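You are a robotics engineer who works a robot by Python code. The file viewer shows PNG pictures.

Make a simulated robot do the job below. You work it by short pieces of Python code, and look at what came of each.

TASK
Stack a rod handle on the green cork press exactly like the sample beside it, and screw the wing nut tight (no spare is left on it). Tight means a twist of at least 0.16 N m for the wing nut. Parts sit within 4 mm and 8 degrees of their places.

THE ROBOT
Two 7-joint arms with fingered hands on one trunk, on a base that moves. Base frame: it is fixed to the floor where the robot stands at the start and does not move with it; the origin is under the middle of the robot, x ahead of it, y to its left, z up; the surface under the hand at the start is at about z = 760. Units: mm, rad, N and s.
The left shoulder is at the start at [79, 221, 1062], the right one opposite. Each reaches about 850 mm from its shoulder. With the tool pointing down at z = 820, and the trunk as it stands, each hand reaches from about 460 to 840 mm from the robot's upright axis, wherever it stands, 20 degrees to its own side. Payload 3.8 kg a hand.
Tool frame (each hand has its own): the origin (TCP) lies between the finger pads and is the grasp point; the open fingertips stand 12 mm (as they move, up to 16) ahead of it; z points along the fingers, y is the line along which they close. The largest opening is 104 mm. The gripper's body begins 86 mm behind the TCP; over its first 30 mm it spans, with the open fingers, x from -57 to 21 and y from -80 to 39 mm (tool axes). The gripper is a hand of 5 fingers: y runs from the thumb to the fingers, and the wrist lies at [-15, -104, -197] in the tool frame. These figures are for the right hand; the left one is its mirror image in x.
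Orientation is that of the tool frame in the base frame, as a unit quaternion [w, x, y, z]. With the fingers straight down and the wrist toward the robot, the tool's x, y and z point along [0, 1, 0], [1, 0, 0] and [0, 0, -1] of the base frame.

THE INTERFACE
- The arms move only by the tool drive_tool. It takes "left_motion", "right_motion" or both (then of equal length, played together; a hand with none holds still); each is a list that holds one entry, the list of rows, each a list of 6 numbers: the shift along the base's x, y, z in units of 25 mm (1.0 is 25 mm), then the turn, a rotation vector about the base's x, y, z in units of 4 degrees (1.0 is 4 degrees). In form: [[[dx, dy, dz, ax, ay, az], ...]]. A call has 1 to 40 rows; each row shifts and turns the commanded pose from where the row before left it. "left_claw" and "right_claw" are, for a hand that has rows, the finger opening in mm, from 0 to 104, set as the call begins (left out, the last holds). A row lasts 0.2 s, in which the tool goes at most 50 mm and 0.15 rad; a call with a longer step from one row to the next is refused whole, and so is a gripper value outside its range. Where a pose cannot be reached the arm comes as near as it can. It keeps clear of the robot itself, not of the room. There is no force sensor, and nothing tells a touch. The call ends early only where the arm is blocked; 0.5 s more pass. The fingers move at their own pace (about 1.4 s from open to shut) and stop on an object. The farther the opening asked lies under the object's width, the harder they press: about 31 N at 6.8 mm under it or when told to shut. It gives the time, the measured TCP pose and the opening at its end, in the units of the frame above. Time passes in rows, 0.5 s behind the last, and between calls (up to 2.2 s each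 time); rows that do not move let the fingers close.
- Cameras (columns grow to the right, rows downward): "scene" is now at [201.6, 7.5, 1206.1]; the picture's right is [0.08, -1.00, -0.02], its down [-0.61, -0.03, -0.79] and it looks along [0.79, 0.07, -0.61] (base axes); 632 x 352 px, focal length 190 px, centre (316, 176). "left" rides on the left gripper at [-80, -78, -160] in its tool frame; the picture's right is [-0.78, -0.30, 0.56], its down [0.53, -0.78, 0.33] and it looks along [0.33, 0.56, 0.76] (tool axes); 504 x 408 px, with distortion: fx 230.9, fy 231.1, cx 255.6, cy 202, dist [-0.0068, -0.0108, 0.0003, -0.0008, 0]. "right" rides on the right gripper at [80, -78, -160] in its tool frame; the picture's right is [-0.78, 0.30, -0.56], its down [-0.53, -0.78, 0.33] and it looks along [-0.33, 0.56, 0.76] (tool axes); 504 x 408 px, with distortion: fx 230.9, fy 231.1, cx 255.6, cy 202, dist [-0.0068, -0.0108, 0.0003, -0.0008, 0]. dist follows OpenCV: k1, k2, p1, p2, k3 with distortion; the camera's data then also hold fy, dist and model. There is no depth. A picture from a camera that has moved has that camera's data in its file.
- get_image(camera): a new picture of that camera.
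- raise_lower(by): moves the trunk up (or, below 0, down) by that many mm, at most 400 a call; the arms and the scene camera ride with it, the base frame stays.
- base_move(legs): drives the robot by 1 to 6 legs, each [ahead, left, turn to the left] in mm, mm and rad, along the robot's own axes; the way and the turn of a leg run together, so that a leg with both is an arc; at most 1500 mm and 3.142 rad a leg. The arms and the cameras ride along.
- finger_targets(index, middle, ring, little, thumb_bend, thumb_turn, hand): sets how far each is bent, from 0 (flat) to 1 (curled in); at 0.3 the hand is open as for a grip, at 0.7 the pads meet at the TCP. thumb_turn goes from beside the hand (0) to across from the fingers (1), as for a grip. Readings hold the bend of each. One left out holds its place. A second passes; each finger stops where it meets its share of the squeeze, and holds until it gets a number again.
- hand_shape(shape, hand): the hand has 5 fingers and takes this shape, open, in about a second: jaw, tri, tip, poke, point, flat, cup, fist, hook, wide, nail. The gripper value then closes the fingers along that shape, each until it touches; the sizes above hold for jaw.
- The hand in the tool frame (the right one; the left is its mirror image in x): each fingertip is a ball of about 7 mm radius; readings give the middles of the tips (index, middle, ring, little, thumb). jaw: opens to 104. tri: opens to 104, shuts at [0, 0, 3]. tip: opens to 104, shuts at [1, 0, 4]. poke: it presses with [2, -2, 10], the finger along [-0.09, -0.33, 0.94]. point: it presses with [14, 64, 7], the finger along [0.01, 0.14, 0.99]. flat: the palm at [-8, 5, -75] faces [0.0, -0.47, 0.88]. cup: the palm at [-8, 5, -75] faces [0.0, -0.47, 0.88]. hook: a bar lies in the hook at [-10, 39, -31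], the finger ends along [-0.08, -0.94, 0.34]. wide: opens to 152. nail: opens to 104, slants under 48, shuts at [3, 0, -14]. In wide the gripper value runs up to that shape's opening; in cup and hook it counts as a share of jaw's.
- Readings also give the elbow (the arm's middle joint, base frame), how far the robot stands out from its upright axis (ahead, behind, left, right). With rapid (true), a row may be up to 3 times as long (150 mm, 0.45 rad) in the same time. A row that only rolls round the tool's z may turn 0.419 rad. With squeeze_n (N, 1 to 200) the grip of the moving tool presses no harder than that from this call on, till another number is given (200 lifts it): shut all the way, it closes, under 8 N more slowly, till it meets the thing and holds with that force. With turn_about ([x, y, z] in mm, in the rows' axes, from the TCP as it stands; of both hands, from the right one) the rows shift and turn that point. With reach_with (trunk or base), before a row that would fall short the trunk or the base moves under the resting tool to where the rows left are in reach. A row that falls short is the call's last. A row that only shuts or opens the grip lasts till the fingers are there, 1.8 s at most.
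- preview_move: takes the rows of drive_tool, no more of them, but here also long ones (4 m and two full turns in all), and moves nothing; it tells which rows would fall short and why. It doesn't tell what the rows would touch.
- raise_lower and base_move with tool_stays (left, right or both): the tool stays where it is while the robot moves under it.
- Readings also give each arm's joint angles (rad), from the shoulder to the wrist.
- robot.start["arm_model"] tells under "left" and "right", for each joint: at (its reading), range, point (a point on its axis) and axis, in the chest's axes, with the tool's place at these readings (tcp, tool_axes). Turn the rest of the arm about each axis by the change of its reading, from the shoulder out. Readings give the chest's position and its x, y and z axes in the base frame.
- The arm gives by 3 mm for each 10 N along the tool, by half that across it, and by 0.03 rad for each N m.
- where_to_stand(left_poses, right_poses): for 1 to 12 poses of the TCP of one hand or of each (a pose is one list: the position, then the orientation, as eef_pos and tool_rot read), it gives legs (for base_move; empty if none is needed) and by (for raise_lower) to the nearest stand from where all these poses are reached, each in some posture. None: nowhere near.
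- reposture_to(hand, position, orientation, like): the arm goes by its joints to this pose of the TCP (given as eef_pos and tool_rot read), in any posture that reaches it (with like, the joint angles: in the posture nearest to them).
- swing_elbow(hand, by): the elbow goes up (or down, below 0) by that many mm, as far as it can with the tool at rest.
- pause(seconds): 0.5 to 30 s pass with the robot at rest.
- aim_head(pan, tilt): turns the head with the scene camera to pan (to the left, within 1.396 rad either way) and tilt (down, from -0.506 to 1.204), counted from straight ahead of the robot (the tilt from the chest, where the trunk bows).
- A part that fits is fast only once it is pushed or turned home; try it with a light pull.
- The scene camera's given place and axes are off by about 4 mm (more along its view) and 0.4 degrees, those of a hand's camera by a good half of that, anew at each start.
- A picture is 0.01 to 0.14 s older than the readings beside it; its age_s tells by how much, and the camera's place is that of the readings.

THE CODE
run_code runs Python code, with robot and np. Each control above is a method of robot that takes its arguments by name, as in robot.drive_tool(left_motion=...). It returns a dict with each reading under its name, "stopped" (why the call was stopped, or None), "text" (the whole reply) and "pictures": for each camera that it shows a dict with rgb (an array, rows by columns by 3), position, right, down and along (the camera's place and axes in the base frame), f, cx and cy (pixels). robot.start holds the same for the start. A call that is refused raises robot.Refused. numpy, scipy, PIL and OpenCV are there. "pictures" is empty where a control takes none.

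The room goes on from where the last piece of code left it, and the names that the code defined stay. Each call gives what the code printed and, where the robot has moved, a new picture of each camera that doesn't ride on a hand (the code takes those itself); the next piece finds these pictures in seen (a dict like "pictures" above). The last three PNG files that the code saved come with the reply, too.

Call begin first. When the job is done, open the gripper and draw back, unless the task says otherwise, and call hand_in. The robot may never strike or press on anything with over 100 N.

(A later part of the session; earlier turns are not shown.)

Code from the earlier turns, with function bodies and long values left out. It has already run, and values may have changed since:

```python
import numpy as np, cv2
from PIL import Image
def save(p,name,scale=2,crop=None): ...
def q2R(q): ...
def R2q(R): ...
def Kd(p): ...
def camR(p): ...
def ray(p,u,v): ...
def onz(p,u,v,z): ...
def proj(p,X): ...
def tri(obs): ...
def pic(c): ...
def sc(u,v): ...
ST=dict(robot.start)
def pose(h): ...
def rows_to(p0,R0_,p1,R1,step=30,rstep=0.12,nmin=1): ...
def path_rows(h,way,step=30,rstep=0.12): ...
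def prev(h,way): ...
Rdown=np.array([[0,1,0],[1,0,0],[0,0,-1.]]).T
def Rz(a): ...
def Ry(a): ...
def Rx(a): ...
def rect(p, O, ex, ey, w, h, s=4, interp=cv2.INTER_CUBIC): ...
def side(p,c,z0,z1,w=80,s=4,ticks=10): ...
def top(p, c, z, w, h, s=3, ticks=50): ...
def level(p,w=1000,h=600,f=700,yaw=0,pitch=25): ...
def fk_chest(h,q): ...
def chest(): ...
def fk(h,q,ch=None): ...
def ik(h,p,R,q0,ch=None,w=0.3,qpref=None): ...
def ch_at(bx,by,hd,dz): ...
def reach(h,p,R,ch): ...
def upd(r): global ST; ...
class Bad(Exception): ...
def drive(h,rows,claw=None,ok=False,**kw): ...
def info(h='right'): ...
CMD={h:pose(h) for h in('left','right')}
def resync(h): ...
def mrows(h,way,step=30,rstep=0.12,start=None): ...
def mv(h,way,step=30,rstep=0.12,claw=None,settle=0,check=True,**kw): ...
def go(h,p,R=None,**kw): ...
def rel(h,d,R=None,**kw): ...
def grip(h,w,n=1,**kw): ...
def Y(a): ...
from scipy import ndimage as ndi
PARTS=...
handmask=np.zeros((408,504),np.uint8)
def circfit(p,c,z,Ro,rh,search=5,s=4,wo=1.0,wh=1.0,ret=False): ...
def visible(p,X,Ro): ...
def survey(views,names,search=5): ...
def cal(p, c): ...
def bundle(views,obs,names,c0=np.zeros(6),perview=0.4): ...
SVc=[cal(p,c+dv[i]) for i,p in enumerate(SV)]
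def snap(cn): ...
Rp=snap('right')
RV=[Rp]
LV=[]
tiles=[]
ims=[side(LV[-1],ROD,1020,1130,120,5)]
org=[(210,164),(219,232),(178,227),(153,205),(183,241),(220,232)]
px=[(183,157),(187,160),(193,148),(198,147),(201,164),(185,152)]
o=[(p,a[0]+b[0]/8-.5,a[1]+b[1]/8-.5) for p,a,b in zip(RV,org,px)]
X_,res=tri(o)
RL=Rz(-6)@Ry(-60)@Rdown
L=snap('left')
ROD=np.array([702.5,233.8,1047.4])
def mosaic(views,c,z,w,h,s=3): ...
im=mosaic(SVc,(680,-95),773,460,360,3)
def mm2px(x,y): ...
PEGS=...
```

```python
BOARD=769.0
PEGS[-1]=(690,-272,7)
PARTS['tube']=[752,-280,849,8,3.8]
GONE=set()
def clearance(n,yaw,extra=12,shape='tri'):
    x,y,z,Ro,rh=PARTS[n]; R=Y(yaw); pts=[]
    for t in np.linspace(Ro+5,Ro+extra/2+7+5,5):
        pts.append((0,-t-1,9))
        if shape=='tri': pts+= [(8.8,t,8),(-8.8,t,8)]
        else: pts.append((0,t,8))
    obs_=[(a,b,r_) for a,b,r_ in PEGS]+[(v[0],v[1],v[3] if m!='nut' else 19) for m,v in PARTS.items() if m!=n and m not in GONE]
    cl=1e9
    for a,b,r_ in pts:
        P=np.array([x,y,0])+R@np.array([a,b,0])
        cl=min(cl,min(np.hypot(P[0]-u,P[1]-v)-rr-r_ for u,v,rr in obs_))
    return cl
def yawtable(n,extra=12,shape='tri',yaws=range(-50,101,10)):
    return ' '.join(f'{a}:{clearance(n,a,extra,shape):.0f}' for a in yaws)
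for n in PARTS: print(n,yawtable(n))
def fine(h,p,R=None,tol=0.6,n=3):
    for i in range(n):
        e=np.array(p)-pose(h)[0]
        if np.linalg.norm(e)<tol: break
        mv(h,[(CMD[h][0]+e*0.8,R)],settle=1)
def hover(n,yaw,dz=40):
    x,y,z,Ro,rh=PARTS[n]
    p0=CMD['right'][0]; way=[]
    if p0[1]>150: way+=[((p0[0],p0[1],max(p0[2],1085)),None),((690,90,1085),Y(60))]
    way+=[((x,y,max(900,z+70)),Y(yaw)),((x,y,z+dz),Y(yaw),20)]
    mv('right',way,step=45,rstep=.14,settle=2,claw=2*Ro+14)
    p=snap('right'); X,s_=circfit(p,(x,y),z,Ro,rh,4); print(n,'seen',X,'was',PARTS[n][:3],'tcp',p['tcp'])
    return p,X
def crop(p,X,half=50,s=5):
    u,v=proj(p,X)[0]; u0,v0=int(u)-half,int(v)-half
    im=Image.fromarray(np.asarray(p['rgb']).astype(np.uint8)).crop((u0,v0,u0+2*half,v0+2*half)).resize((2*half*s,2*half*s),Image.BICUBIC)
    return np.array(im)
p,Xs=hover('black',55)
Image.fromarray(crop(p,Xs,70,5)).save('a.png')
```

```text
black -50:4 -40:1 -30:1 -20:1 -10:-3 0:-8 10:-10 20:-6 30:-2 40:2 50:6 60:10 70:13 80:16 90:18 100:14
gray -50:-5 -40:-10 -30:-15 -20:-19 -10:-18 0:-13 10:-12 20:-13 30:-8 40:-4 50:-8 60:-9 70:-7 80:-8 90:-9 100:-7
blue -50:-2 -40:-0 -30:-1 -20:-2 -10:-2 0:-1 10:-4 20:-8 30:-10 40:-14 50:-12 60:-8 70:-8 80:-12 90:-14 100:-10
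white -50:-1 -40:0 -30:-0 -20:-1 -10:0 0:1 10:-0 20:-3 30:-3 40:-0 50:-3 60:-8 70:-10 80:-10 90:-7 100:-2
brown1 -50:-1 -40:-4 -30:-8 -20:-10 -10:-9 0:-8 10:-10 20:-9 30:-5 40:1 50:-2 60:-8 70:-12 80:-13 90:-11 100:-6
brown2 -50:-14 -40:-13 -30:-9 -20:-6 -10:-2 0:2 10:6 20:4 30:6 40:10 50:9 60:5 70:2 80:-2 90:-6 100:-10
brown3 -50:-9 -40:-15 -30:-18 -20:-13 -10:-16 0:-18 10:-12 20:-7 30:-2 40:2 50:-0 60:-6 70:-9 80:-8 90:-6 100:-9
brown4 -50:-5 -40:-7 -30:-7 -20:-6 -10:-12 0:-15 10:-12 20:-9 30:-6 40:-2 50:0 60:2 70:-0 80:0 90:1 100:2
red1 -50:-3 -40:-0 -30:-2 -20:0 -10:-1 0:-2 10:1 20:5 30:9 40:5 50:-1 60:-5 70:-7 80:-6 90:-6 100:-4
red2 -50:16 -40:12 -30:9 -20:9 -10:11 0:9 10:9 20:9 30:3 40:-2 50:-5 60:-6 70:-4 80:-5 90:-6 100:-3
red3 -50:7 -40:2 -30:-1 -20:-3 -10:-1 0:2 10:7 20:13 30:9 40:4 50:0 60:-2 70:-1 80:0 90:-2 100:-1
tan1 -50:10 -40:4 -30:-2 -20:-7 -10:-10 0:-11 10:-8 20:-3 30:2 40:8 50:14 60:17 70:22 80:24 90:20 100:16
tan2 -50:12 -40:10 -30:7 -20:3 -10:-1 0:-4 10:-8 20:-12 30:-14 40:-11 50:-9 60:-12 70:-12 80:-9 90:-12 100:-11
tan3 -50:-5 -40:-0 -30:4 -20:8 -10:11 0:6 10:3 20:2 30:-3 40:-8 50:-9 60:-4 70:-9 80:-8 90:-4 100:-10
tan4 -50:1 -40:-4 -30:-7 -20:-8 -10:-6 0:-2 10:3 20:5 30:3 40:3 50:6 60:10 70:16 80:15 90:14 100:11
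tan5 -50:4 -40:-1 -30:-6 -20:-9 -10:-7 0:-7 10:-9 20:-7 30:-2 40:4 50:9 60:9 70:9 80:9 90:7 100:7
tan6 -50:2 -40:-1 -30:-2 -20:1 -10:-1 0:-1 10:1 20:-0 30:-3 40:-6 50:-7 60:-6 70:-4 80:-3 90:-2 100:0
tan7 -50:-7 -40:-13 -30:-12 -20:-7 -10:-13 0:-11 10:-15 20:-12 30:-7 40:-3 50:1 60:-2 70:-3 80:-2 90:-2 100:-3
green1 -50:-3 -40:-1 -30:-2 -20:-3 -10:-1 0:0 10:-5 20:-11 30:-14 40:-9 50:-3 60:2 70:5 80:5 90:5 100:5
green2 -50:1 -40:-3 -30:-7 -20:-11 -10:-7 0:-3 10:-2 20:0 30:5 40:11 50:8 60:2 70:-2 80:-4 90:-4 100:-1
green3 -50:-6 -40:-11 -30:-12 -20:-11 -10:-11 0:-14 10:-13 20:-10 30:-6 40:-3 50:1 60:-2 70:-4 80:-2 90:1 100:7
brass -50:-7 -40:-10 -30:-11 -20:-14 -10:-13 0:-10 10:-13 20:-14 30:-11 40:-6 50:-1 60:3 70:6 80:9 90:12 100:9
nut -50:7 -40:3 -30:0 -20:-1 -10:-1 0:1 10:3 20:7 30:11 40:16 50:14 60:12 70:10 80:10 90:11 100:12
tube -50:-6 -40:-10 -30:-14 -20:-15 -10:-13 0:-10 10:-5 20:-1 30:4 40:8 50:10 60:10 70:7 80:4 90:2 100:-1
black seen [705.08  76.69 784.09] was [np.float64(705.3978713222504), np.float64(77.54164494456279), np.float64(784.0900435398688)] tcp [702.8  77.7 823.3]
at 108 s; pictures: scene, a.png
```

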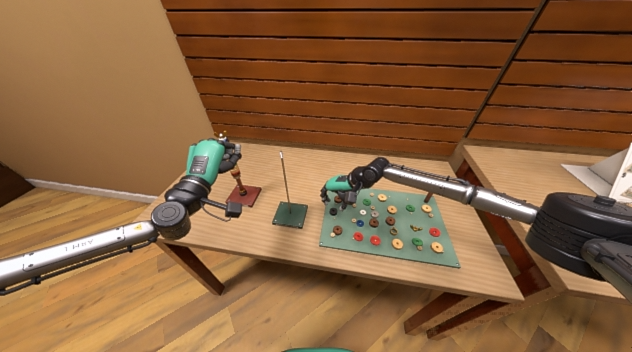

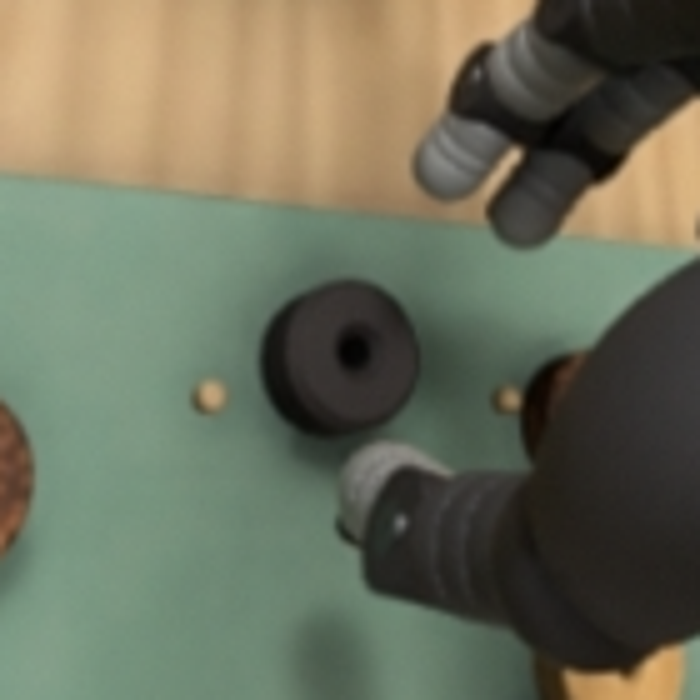

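```python
def descend(X,yaw,zt,yoff=-0.8):
    R=Y(yaw); T=np.array([X[0],X[1],zt])+R@np.array([0,yoff,0])
    off=CMD['right'][0]-pose('right')[0]
    go('right',T+off+[0,0,12],R,step=15,settle=1)
    off=CMD['right'][0]-pose('right')[0]
    go('right',T+off+[0,0,0],R,step=6,settle=1)
    print('target',T,'at',pose('right')[0],'cmd-meas',CMD['right'][0]-pose('right')[0])
    return T
T=descend(Xs,55,782)
p1=snap('right')
grip('right',0,squeeze_n=8); print(ST['right_width'],ST['right_fingertips'],pose('right')[0])
p2=snap('right')
rel('right',(0,0,32),step=8,settle=1); print(ST['right_width'])
p3=snap('right')
Image.fromarray(np.hstack([crop(q,q['tcp'],50,5) for q in (p1,p2,p3)])).save('a.png')
```

```text
target [704.62  76.03 782.  ] at [705.4  75.8 781.2] cmd-meas [-1.16 -1.19  1.29]
30.7 [[9.9, 20.9, 4.3], [-8.9, 20.2, 3.7], [-24.6, -7.6, -55.2], [-36.9, -8.4, -61.8], [0.2, -23.4, 2.6]] [704.   74.5 782. ]
19.3
at 112 s; pictures: scene, a.png
```

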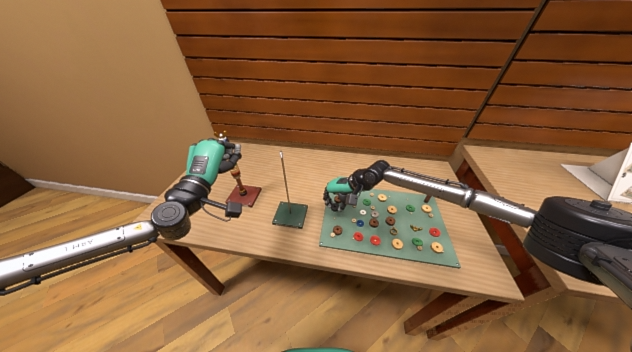

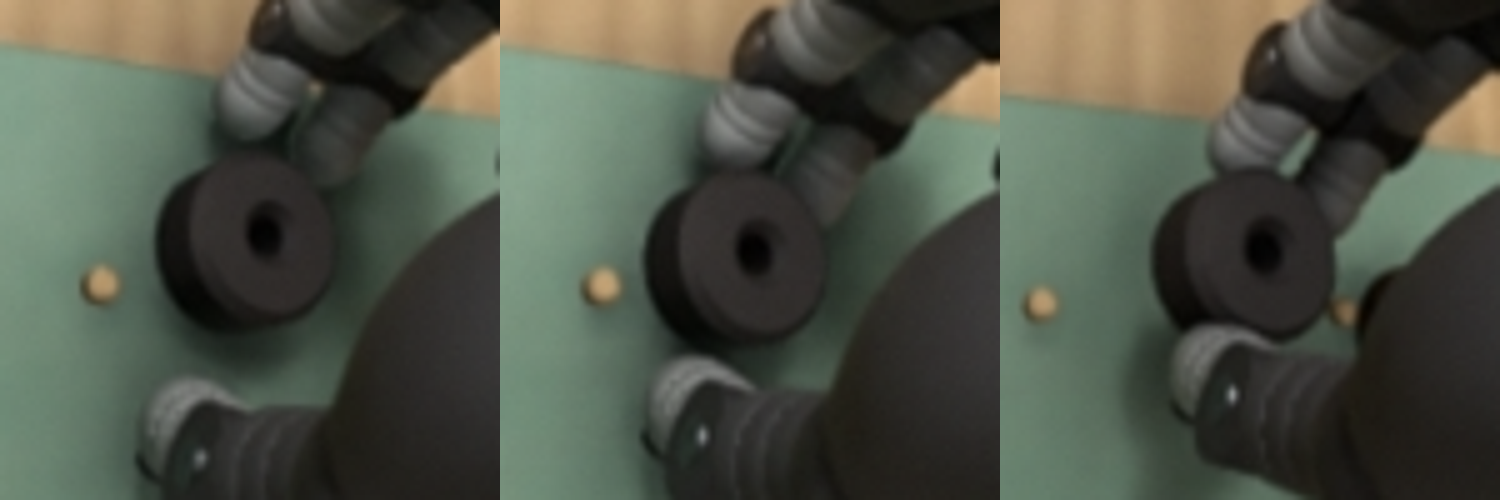

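```python
print(ST['text'])
upd(robot.pause(seconds=1.0)); print(ST['right_width'],ST['right_fingertips'],ST['right_bend'])
p4=snap('right')
im=crop(p4,p4['tcp'],50,8)
u,v=proj(p4,p4['tcp'])[0]; u0,v0=int(u)-50,int(v)-50
for f in ST['right_fingertips']:
    a,b=proj(p4,p4['tcp']+p4['R']@np.array(f))[0]; cv2.drawMarker(im,(int((a-u0+.5)*8),int((b-v0+.5)*8)),(0,255,255),0,10)
Image.fromarray(im).save('a.png')
S=pic('scene'); Image.fromarray(crop(S,p4['tcp'],40,8)).save('b.png')
```

```text
t: 112.3
left_eef_pos: [700.1, 357.4, 1043.7]
left_tool_rot: [0.372, 0.644, 0.579, 0.335]
left_width: 0.0
left_shape: fist
left_bend: [1.0, 1.0, 1.0, 1.0, 0.86, 0.85]
left_fingertips: [[-4.6, -5.2, -56.3], [10.0, -7.1, -57.3], [24.4, -8.9, -62.9], [36.8, -9.5, -66.5], [-20.1, 17.9, -20.5]]
left_joint angles: [0.833, 1.326, -1.194, 2.253, -0.766, -0.89, 1.953]
left_elbow: [270.1, 639.6, 1134.5]
right_eef_pos: [702.9, 74.5, 812.2]
right_tool_rot: [0.0, 0.3, 0.954, -0.002]
right_width: 19.3
right_shape: tri
right_bend: [0.62, 0.64, 1.0, 1.0, 0.61, 1.0]
right_fingertips: [[8.6, 17.2, 3.9], [-8.4, 15.0, 4.0], [-24.9, -7.5, -62.6], [-36.4, -6.8, -68.0], [0.0, -20.5, 3.3]]
right_joint angles: [1.215, 0.649, -1.485, 1.461, 1.349, -0.714, -0.188]
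right_elbow: [420.4, -236.6, 1089.2]
right joints allow a turn about the tool's z of: [2.793, -1.222]
trunk travel left (down, up): [-272.0, 184.0]
robot x, y, heading: [160.3, 136.3, -0.003]
stands out: [609.0, 344.0, 568.0, 444.0]
chest position: [154.7, 138.5, 1200.5]
chest axes: [[0.9959, 0.0, -0.0901], [0.0, 1.0, 0.0], [0.0901, 0.0, 0.9959]]
head pan, tilt: [0.0, 0.649]
19.3 [[8.6, 17.2, 3.9], [-8.4, 15.0, 4.0], [-24.5, -5.0, -64.3], [-37.0, -5.0, -70.5], [0.0, -20.5, 3.3]] [0.62, 0.64, 1.0, 1.0, 0.61, 1.0]
at 113 s; pictures: scene, a.png, b.png
```

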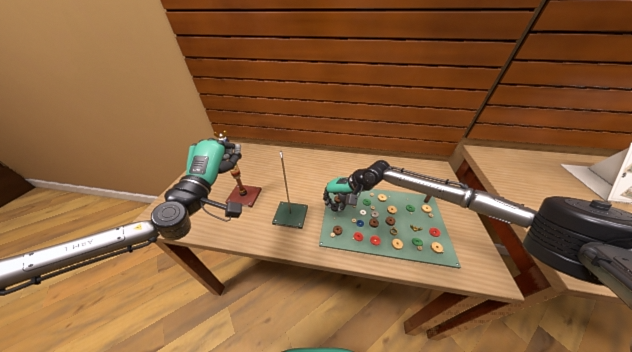

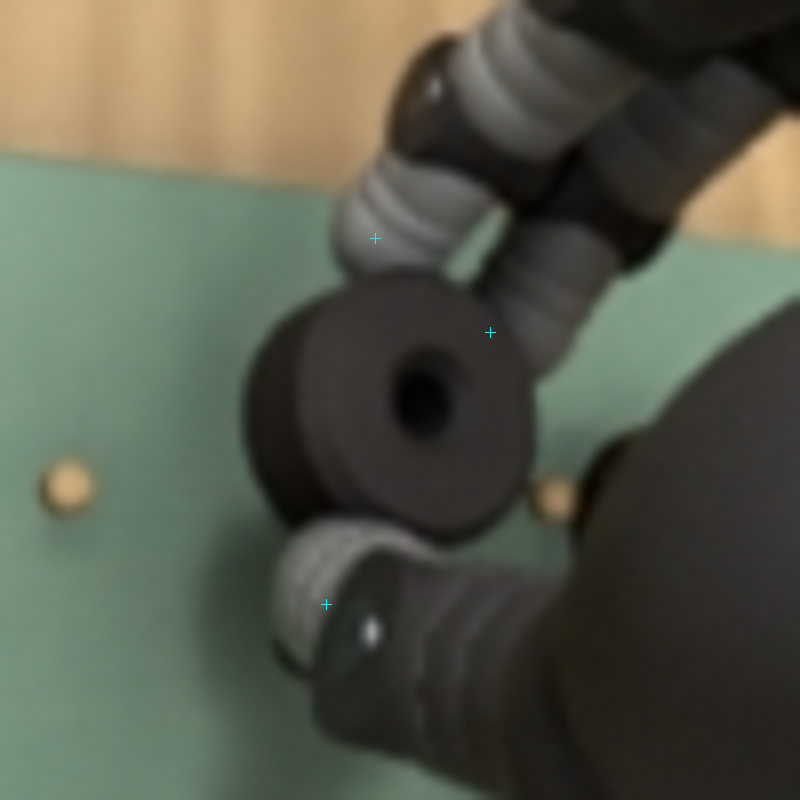

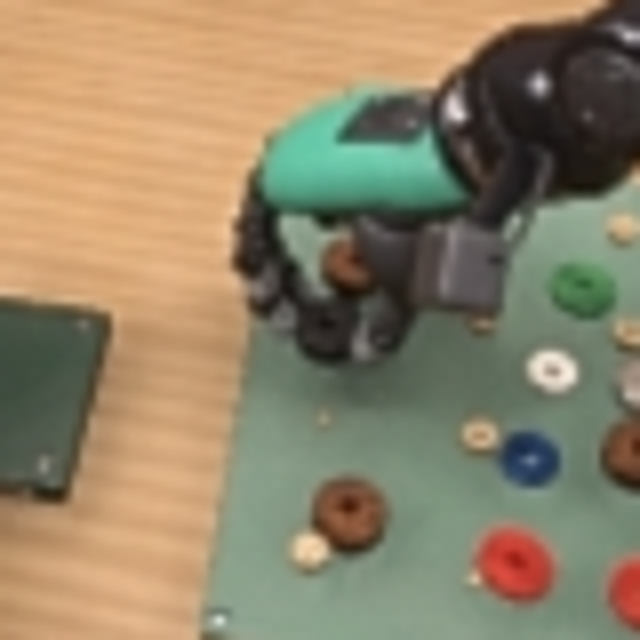

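```python
YR=70
def carry(zh=1068,zsafe=1090):
    p0=CMD['right'][0]
    mv('right',[((p0[0],p0[1],max(p0[2],870)),None,25),((680,min(p0[1],70)*0.5+30,zsafe-20),Y(60)),((695,150,zsafe),Y(YR)),((ROD[0],ROD[1],zsafe),Y(YR),30),((ROD[0],ROD[1],zh),Y(YR),12)],step=40,rstep=.13,settle=2)
carry()
L=snap('left'); Rp=snap('right'); print(info(),ST['right_width'])
Image.fromarray(np.hstack([side(L,ROD,1015,1095,80,8),cv2.resize(crop(Rp,Rp['tcp'],40,8),(640,640))])).save('a.png')
```

```text
(array([ 702.8,  235.1, 1066.9]), array([-0.52,  0.  , 69.72])) 19.3
at 117 s; pictures: scene, a.png
```

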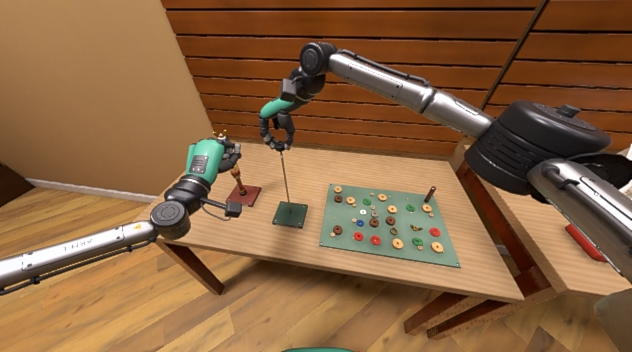

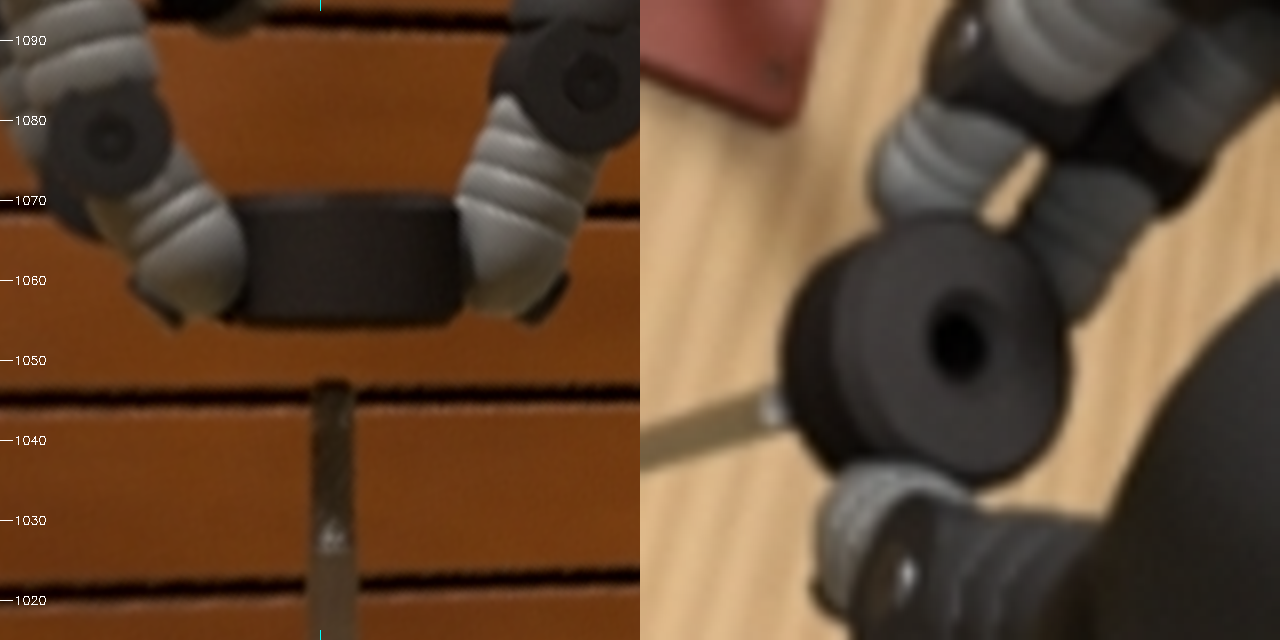

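```python
def viewdirs(p,c=None):
    c=ROD if c is None else c
    d=np.array([c[0]-p['position'][0],c[1]-p['position'][1],0]); d/=np.linalg.norm(d)
    return d,np.array([d[1],-d[0],0])
def rodlat(p,z0,z1,hw=3.0,search=4):
    d,ex=viewdirs(p); s=8
    im=rect(p,(ROD[0],ROD[1],(z0+z1)/2),ex,(0,0,1),24,z1-z0,s).astype(np.float32)
    g=ndi.gaussian_filter(np.sqrt(im+4),(4,2,0),order=(0,1,0)); prof=np.linalg.norm(np.median(g,axis=0),axis=1)
    xs=(np.arange(len(prof))+.5)/s-12; c=np.arange(-search,search,.05)
    sc_=np.sqrt(np.interp(c-hw,xs,prof)*np.interp(c+hw,xs,prof)); return c[np.argmax(sc_)]
def mark(im,p,pts,ctr,half,s,col=(0,255,255)):
    u,v=proj(p,ctr)[0]; u0,v0=int(u)-half,int(v)-half
    for a,b in proj(p,pts): cv2.circle(im,(int((a-u0+.5)*s),int((b-v0+.5)*s)),1,col,-1)
def circ(c,r,n=24):
    th=np.linspace(0,2*np.pi,n,endpoint=False); return np.array(c)+r*np.stack([np.cos(th),np.sin(th),0*th],1)
def measure(n,dtop,show=True,wo=1,wh=1):
    _,_,_,Ro,rh=PARTS[n]
    Rp=snap('right'); L=snap('left'); t=Rp['tcp']
    C,s_=circfit(Rp,t[:2],t[2]+dtop,Ro,rh,4,wo=wo,wh=wh)
    dR,eR=viewdirs(Rp); dL,eL=viewdirs(L)
    latR=rodlat(Rp,975,1010); latL=rodlat(L,1005,1024)
    rod=ROD+eR*latR; e=(C-rod); e[2]=0
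    print(f'{n}: tcp {t} ring {C} latR {latR:.2f} latL {latL:.2f} err {e[:2]} expect left lateral {e@eL:.2f} w {ST["right_width"]}')
    a=side(L,ROD+eL*latL,1015,1095,80,8)
    for dx in (-Ro,Ro,0): cv2.line(a,(int(320+dx*8),int((1095-C[2]+22)*8)),(int(320+dx*8),int((1095-C[2]+14)*8)),(0,255,255),1); cv2.line(a,(int(320+dx*8),int((1095-C[2]-6)*8)),(int(320+dx*8),int((1095-C[2]-1)*8)),(0,255,255),1)
    b=crop(Rp,t,40,8); mark(b,Rp,np.vstack([circ(C,Ro),circ(C,rh,12)]),t,40,8); mark(b,Rp,np.vstack([circ([rod[0],rod[1],z],3,8) for z in(1026,1000)]),t,40,8,(255,0,255))
    global LAST; LAST=(Rp,L,np.hstack([a,b]))
    if show: Image.fromarray(LAST[2]).save('a.png')
    return e
PARTS['black'][3]=13.5
e=measure('black',2.3)
```

```text
black: tcp [ 702.8  235.1 1066.9] ring [ 700.89  232.48 1069.2 ] latR 0.60 latL 1.55 err [-1.84 -0.77] expect left lateral 1.33 w 19.3
at 117 s; pictures: a.png
```

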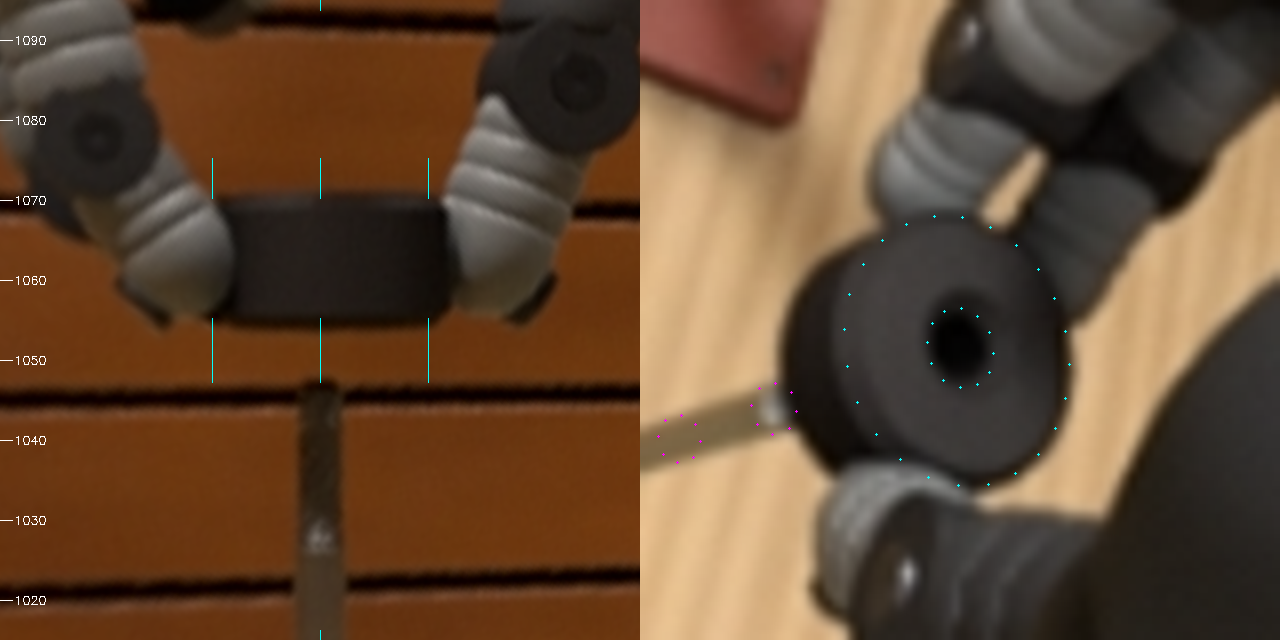

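```python
rel('right',(-e[0]*.8,-e[1]*.8,-3),settle=2); e=measure('black',2.3); A=LAST[2]
if np.linalg.norm(e)>0.8:
    rel('right',(-e[0]*.8,-e[1]*.8,0),settle=2); e=measure('black',2.3); A=LAST[2]
rel('right',(0,0,-10),step=3,settle=2); e=measure('black',2.3)
Image.fromarray(np.vstack([A,LAST[2]])).save('a.png')
```

```text
black: tcp [ 704.   234.7 1062.5] ring [ 702.58  233.15 1064.8 ] latR 0.70 latL 1.85 err [-0.19 -0.  ] expect left lateral 0.06 w 19.3
black: tcp [ 703.7  235.7 1052.7] ring [ 701.58  234.12 1055.  ] latR -1.05 latL 1.45 err [-0.53 -0.66] expect left lateral 0.80 w 19.5
at 119 s; pictures: scene, a.png
```

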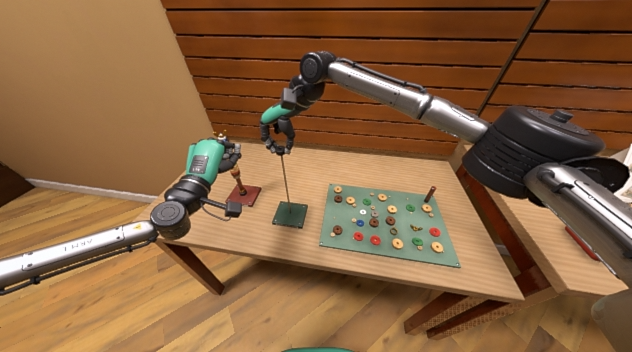

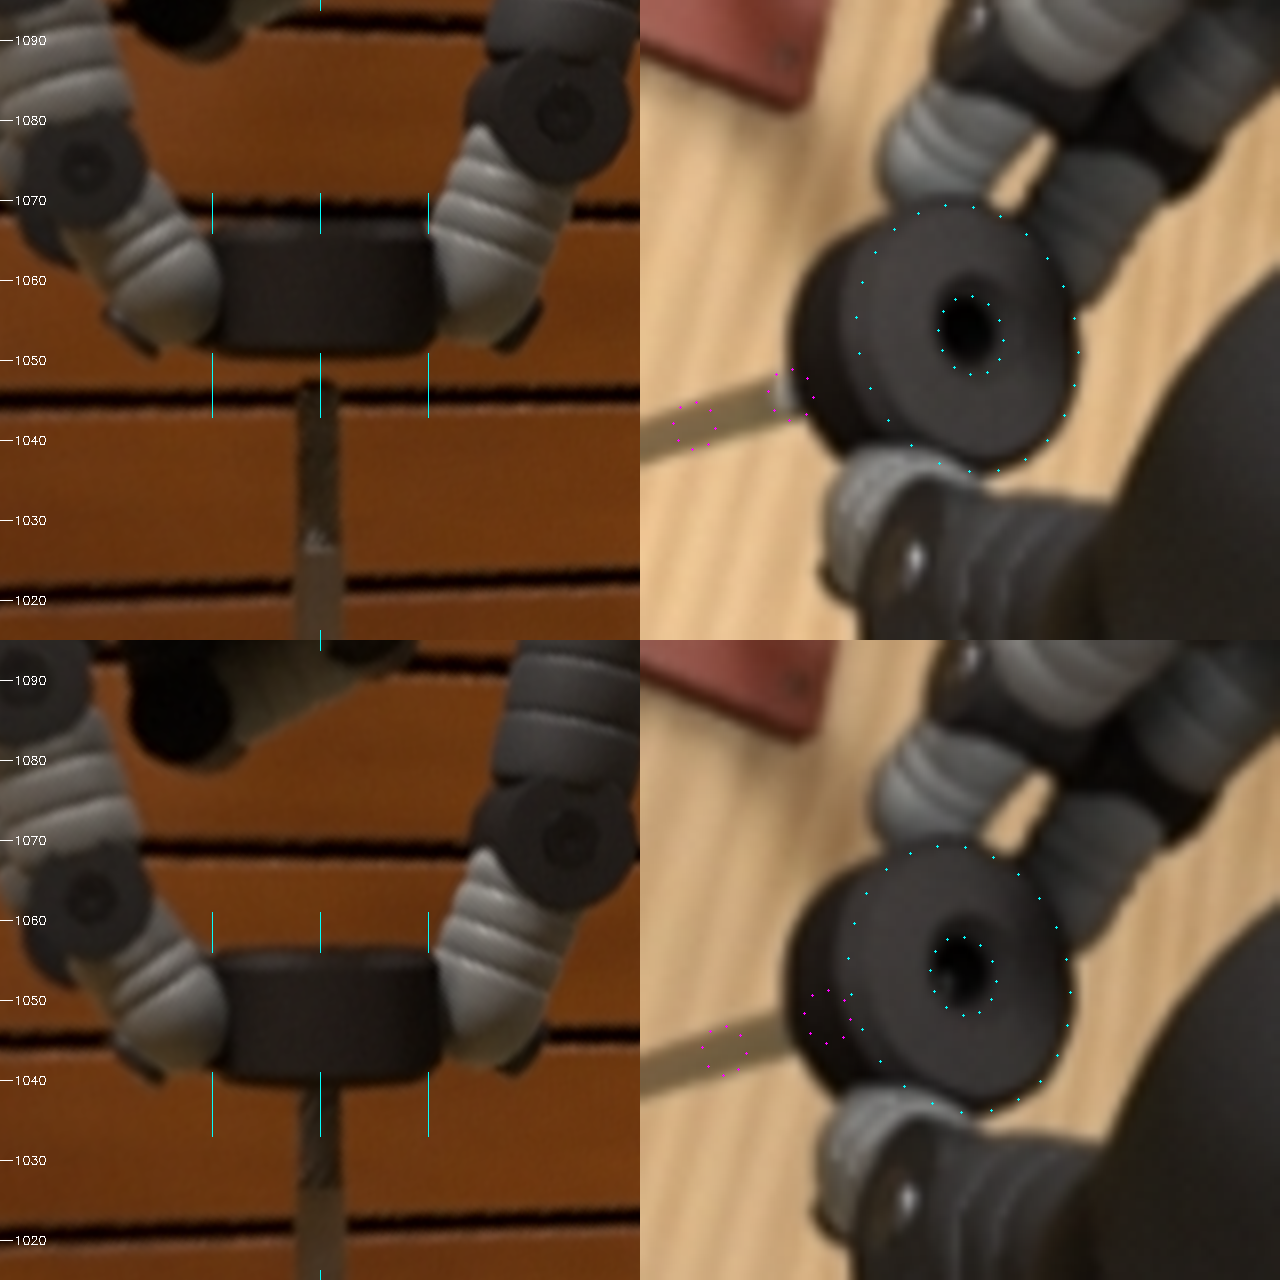

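```python
rel('right',(0.3,0.3,-24),step=5,settle=1); e=measure('black',2.3); A=LAST[2]
grip('right',42,n=2); print(ST['right_width'])
L=snap('left')
rel('right',(0,0,60),step=20,settle=1)
Rp=snap('right'); S=pic('scene')
Image.fromarray(np.vstack([A,np.hstack([side(L,ROD,1015,1095,80,8),crop(Rp,(ROD[0],ROD[1],785),40,8)])])).save('a.png')
```

```text
black: tcp [ 705.5  235.5 1029.6] ring [ 703.41  233.56 1031.9 ] latR 0.30 latL 1.95 err [0.79 0.04] expect left lateral -0.30 w 19.5
39.9
at 123 s; pictures: scene, a.png
```

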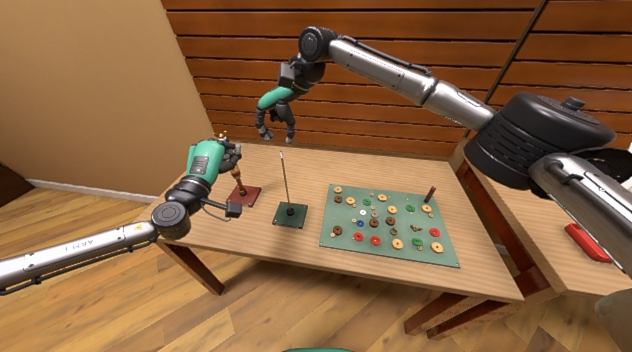

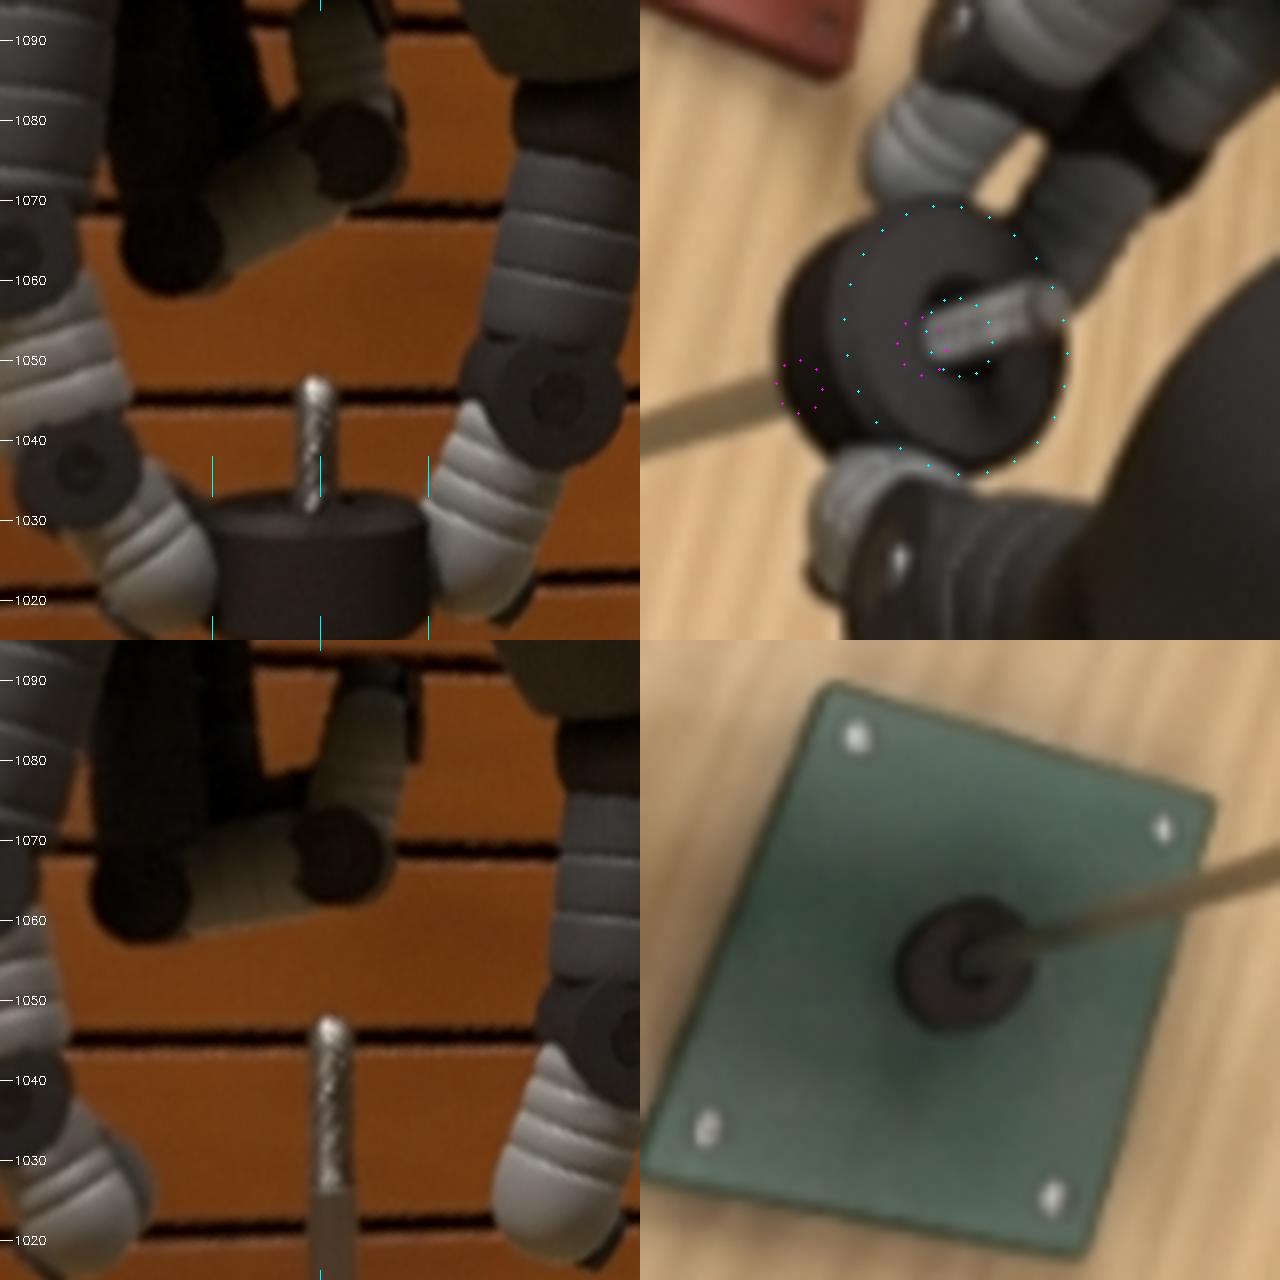

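```python
GONE.add('black')
o=[(SVc[2],1251-1008,193),(SVc[3],1758-1512,160),(SVc[9],758-504,1198-816),(SVc[10],1370-1008,1208-816)]
Xt,res=tri(o); print(Xt,res)
o=[(p,*proj(p,circfit(p,Xt[:2],Xt[2],7.5,3.8,3)[0])[0]) for p,_,_ in o]
Xt,res=tri(o); print(Xt,res)
PARTS['tube'][:3]=list(Xt); PARTS['tube'][3]=7.7
for yaw in (0,20,40): print(yaw,ik('right',Xt-[0,0,8],Y(yaw),ST['right_joint angles']))
p,Xs=hover('tube',15,dz=30)
Image.fromarray(crop(p,Xs,70,5)).save('a.png')
```

```text
[ 758.71 -286.27  844.09] [0.62, 0.36, 0.98, 0.56]
[ 757.97 -285.01  845.84] [0.22, 0.14, 0.2, 0.13]
0 (array([ 1.25,  1.09, -1.47,  1.27,  1.28, -0.63,  0.3 ]), 0.0015270906448025374)
20 (array([ 1.15,  1.04, -1.28,  1.11,  1.69, -0.71, -0.45]), 0.0014213294393071634)
40 (array([ 1.14,  0.91, -1.15,  0.83,  1.9 , -0.97, -1.05]), 0.001045796742653729)
tube seen [ 756.91 -283.6   845.84] was [np.float64(757.9672856113923), np.float64(-285.0143715827547), np.float64(845.8413692634733)] tcp [ 757.  -285.2  874.4]
at 128 s; pictures: scene, a.png
```

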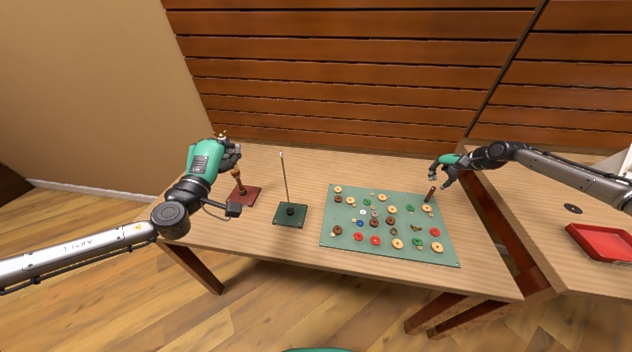

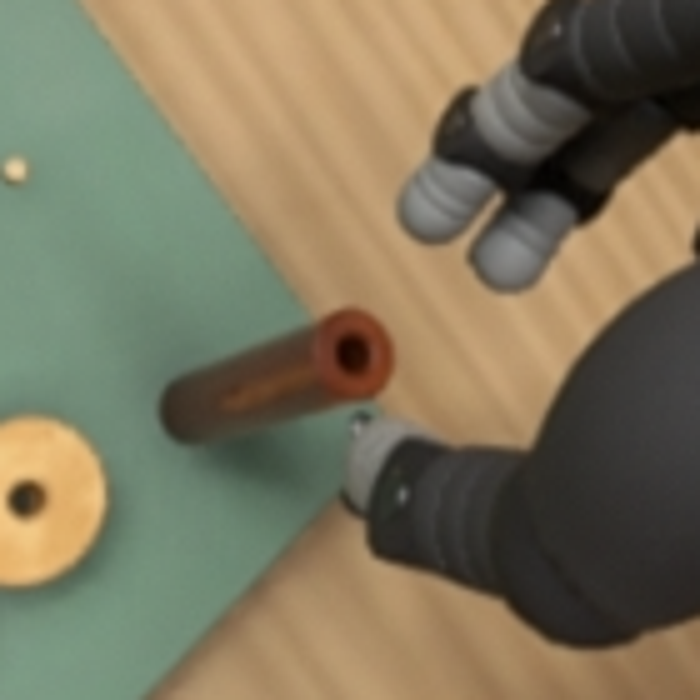

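```python
Xg=(Xs+Xt)/2
T=descend(Xg,15,Xg[2]-9,yoff=0.8)
p1=snap('right')
def close(sq=8,n=7):
    grip('right',0,n=1,squeeze_n=sq); drive('right',[[0]*6]*n); print('closed',ST['right_width'],[ST['right_fingertips'][i] for i in(0,1,4)],pose('right')[0])
close()
p2=snap('right')
rel('right',(0,0,32),step=8,settle=1); print(ST['right_width'])
p3=snap('right')
Image.fromarray(np.hstack([crop(q,q['tcp'],50,5) for q in (p1,p2,p3)])).save('a.png')
```

```text
target [ 758.21 -284.1   836.84] at [ 757.2 -284.4  836.3] cmd-meas [0.39 0.69 2.62]
closed 8.2 [[9.5, 11.5, 4.9], [-8.5, 12.3, 4.0], [0.0, -12.8, 2.8]] [ 757.5 -284.4  836.4]
7.8
at 134 s; pictures: scene, a.png
```

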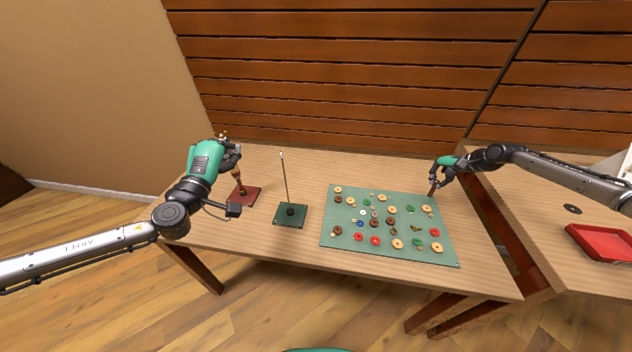

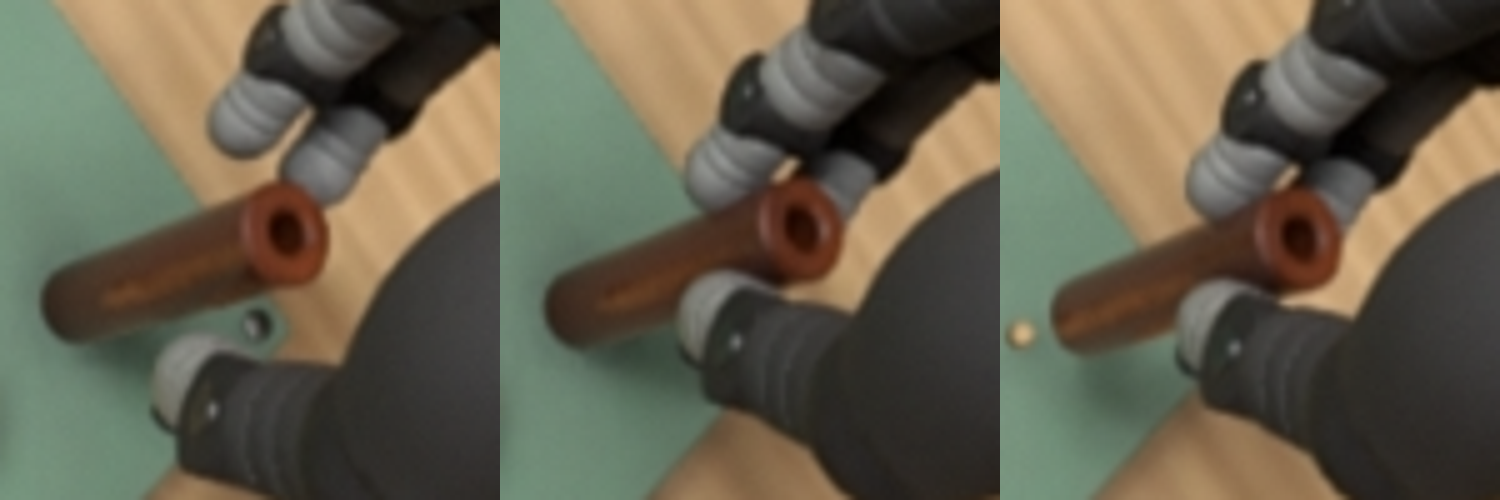

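```python
GONE.add('tube'); PEGS.append((758,-285,2.5))
rel('right',(0,0,60),step=25)
carry(1124,1145)
L=snap('left'); Rp=snap('right'); print(info(),ST['right_width'])
latL=rodlat(L,1005,1024); latR=rodlat(Rp,975,1010); print(latL,latR)
def both(z0=1020,z1=1150,w=60,s=7):
    L=snap('left'); Rp=snap('right')
    latL=rodlat(L,1005,1024); latR=rodlat(Rp,975,1010)
    ims=[]
    for p,l in((L,latL),(Rp,latR)):
        a=side(p,ROD+viewdirs(p)[1]*l,z0,z1,w,s)
        for dx in(-8,0,8):
            for y in range(0,a.shape[0],20): cv2.line(a,(int((w/2+dx)*s),y),(int((w/2+dx)*s),y+4),(0,255,255),1)
        ims.append(a)
    print(info(),latL,latR,viewdirs(L)[1],viewdirs(Rp)[1])
    return np.hstack(ims),L,Rp
im,L,Rp=both(); Image.fromarray(im).save('a.png')
```

```text
(array([ 701.6,  234.4, 1121.1]), array([-0.09,  0.09, 69.85])) 7.5
1.5499999999999803 0.2999999999999847
(array([ 701.6,  234.4, 1121.1]), array([-0.09,  0.09, 69.85])) 1.59999999999998 0.2999999999999847 [-0.33 -0.94  0.  ] [ 0.38 -0.92  0.  ]
at 140 s; pictures: scene, a.png
```

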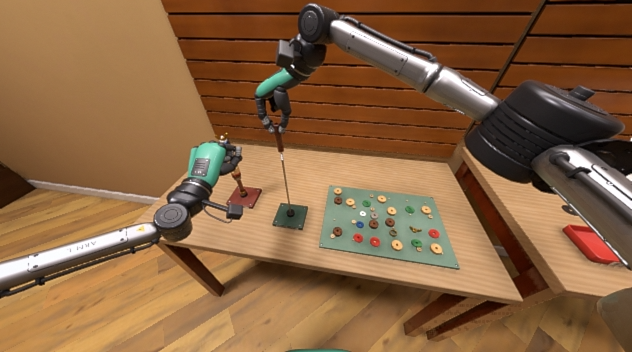

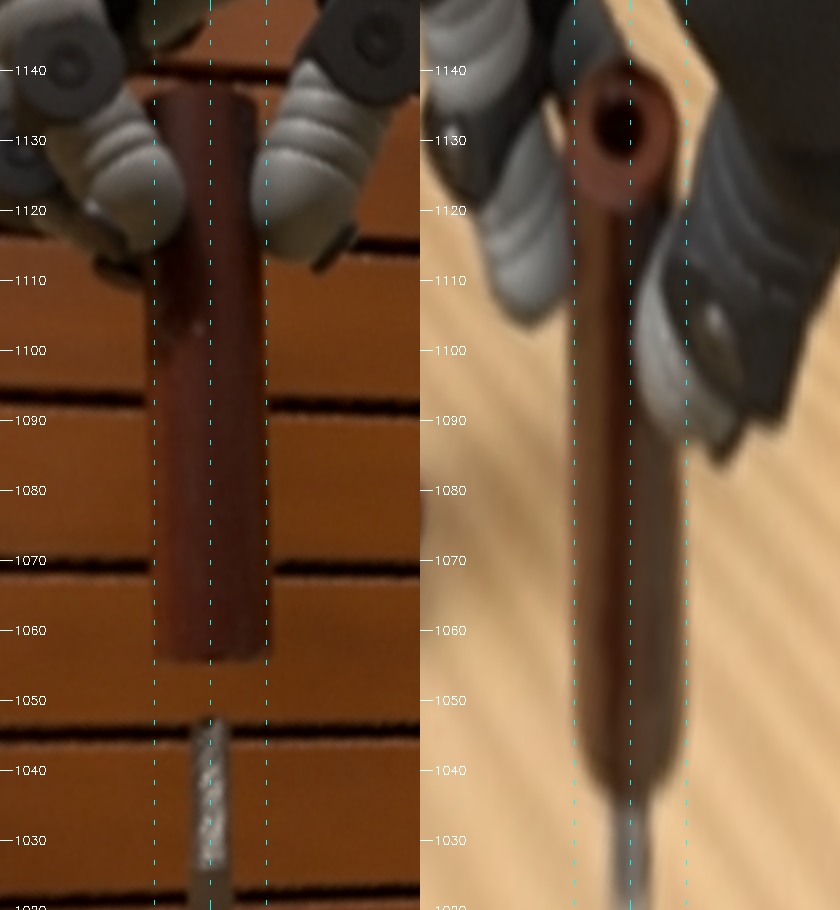

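```python
rel('right',(0.2,-1.0,-4),Rx(1.2)@CMD['right'][1],settle=2)
im1,L,Rp=both()
rel('right',(0,0,-12),step=3,settle=2)
im2,L,Rp=both(); Image.fromarray(np.hstack([im1,im2])).save('a.png')
```

```text
(array([ 702.8,  233.1, 1118.3]), array([ 0.69, -0.52, 69.96])) 1.6999999999999797 -0.8000000000000114 [-0.33 -0.94  0.  ] [ 0.4  -0.92  0.  ]
(array([ 703.4,  234.8, 1107. ]), array([ 0.69, -0.52, 69.96])) 1.899999999999979 0.8999999999999826 [-0.33 -0.94  0.  ] [ 0.41 -0.91  0.  ]
at 142 s; pictures: scene, a.png
```

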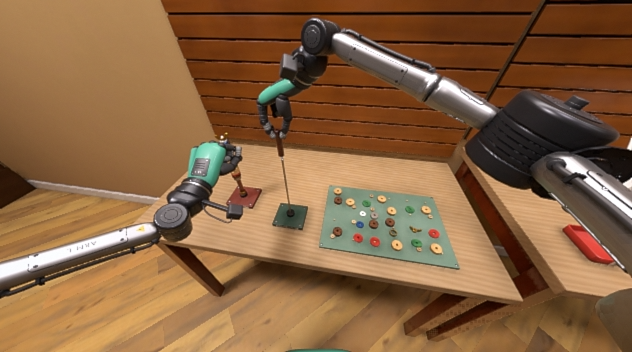

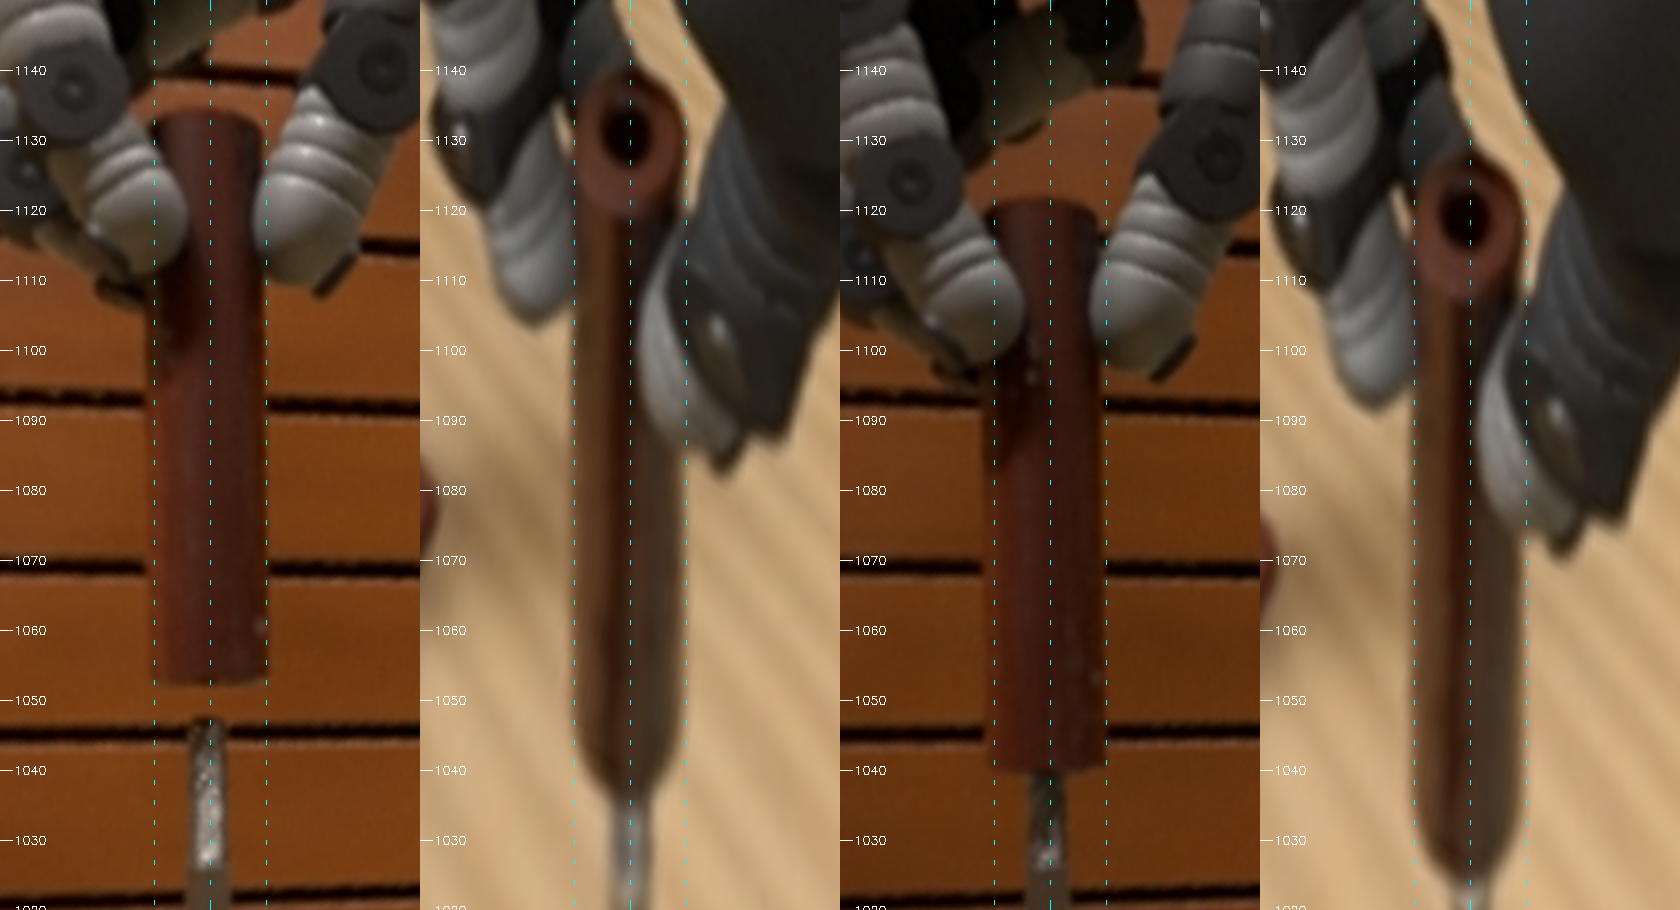

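```python
rel('right',(0,-0.6,-40),step=6,settle=1)
print(info(),CMD['right'][0])
rel('right',(0,0,-40),step=8,settle=1)
im1,L,Rp=both(960,1090)
grip('right',32,n=2); print(ST['right_width'])
rel('right',(0,0,62),Y(YR),step=20,settle=1)
Rp=snap('right')
Image.fromarray(np.hstack([im1,side(Rp,ROD,760,1020,120,3.5)])).save('a.png')
```

```text
(array([ 703.8,  233.6, 1066.7]), array([ 0.69, -0.52, 69.96])) [ 702.7  232.2 1068. ]
(array([ 703.1,  233.6, 1026.7]), array([ 0.78, -0.43, 69.96])) -1.3000000000000096 -3.5500000000000016 [-0.33 -0.94  0.  ] [ 0.41 -0.91  0.  ]
30.1
at 148 s; pictures: scene, a.png
```

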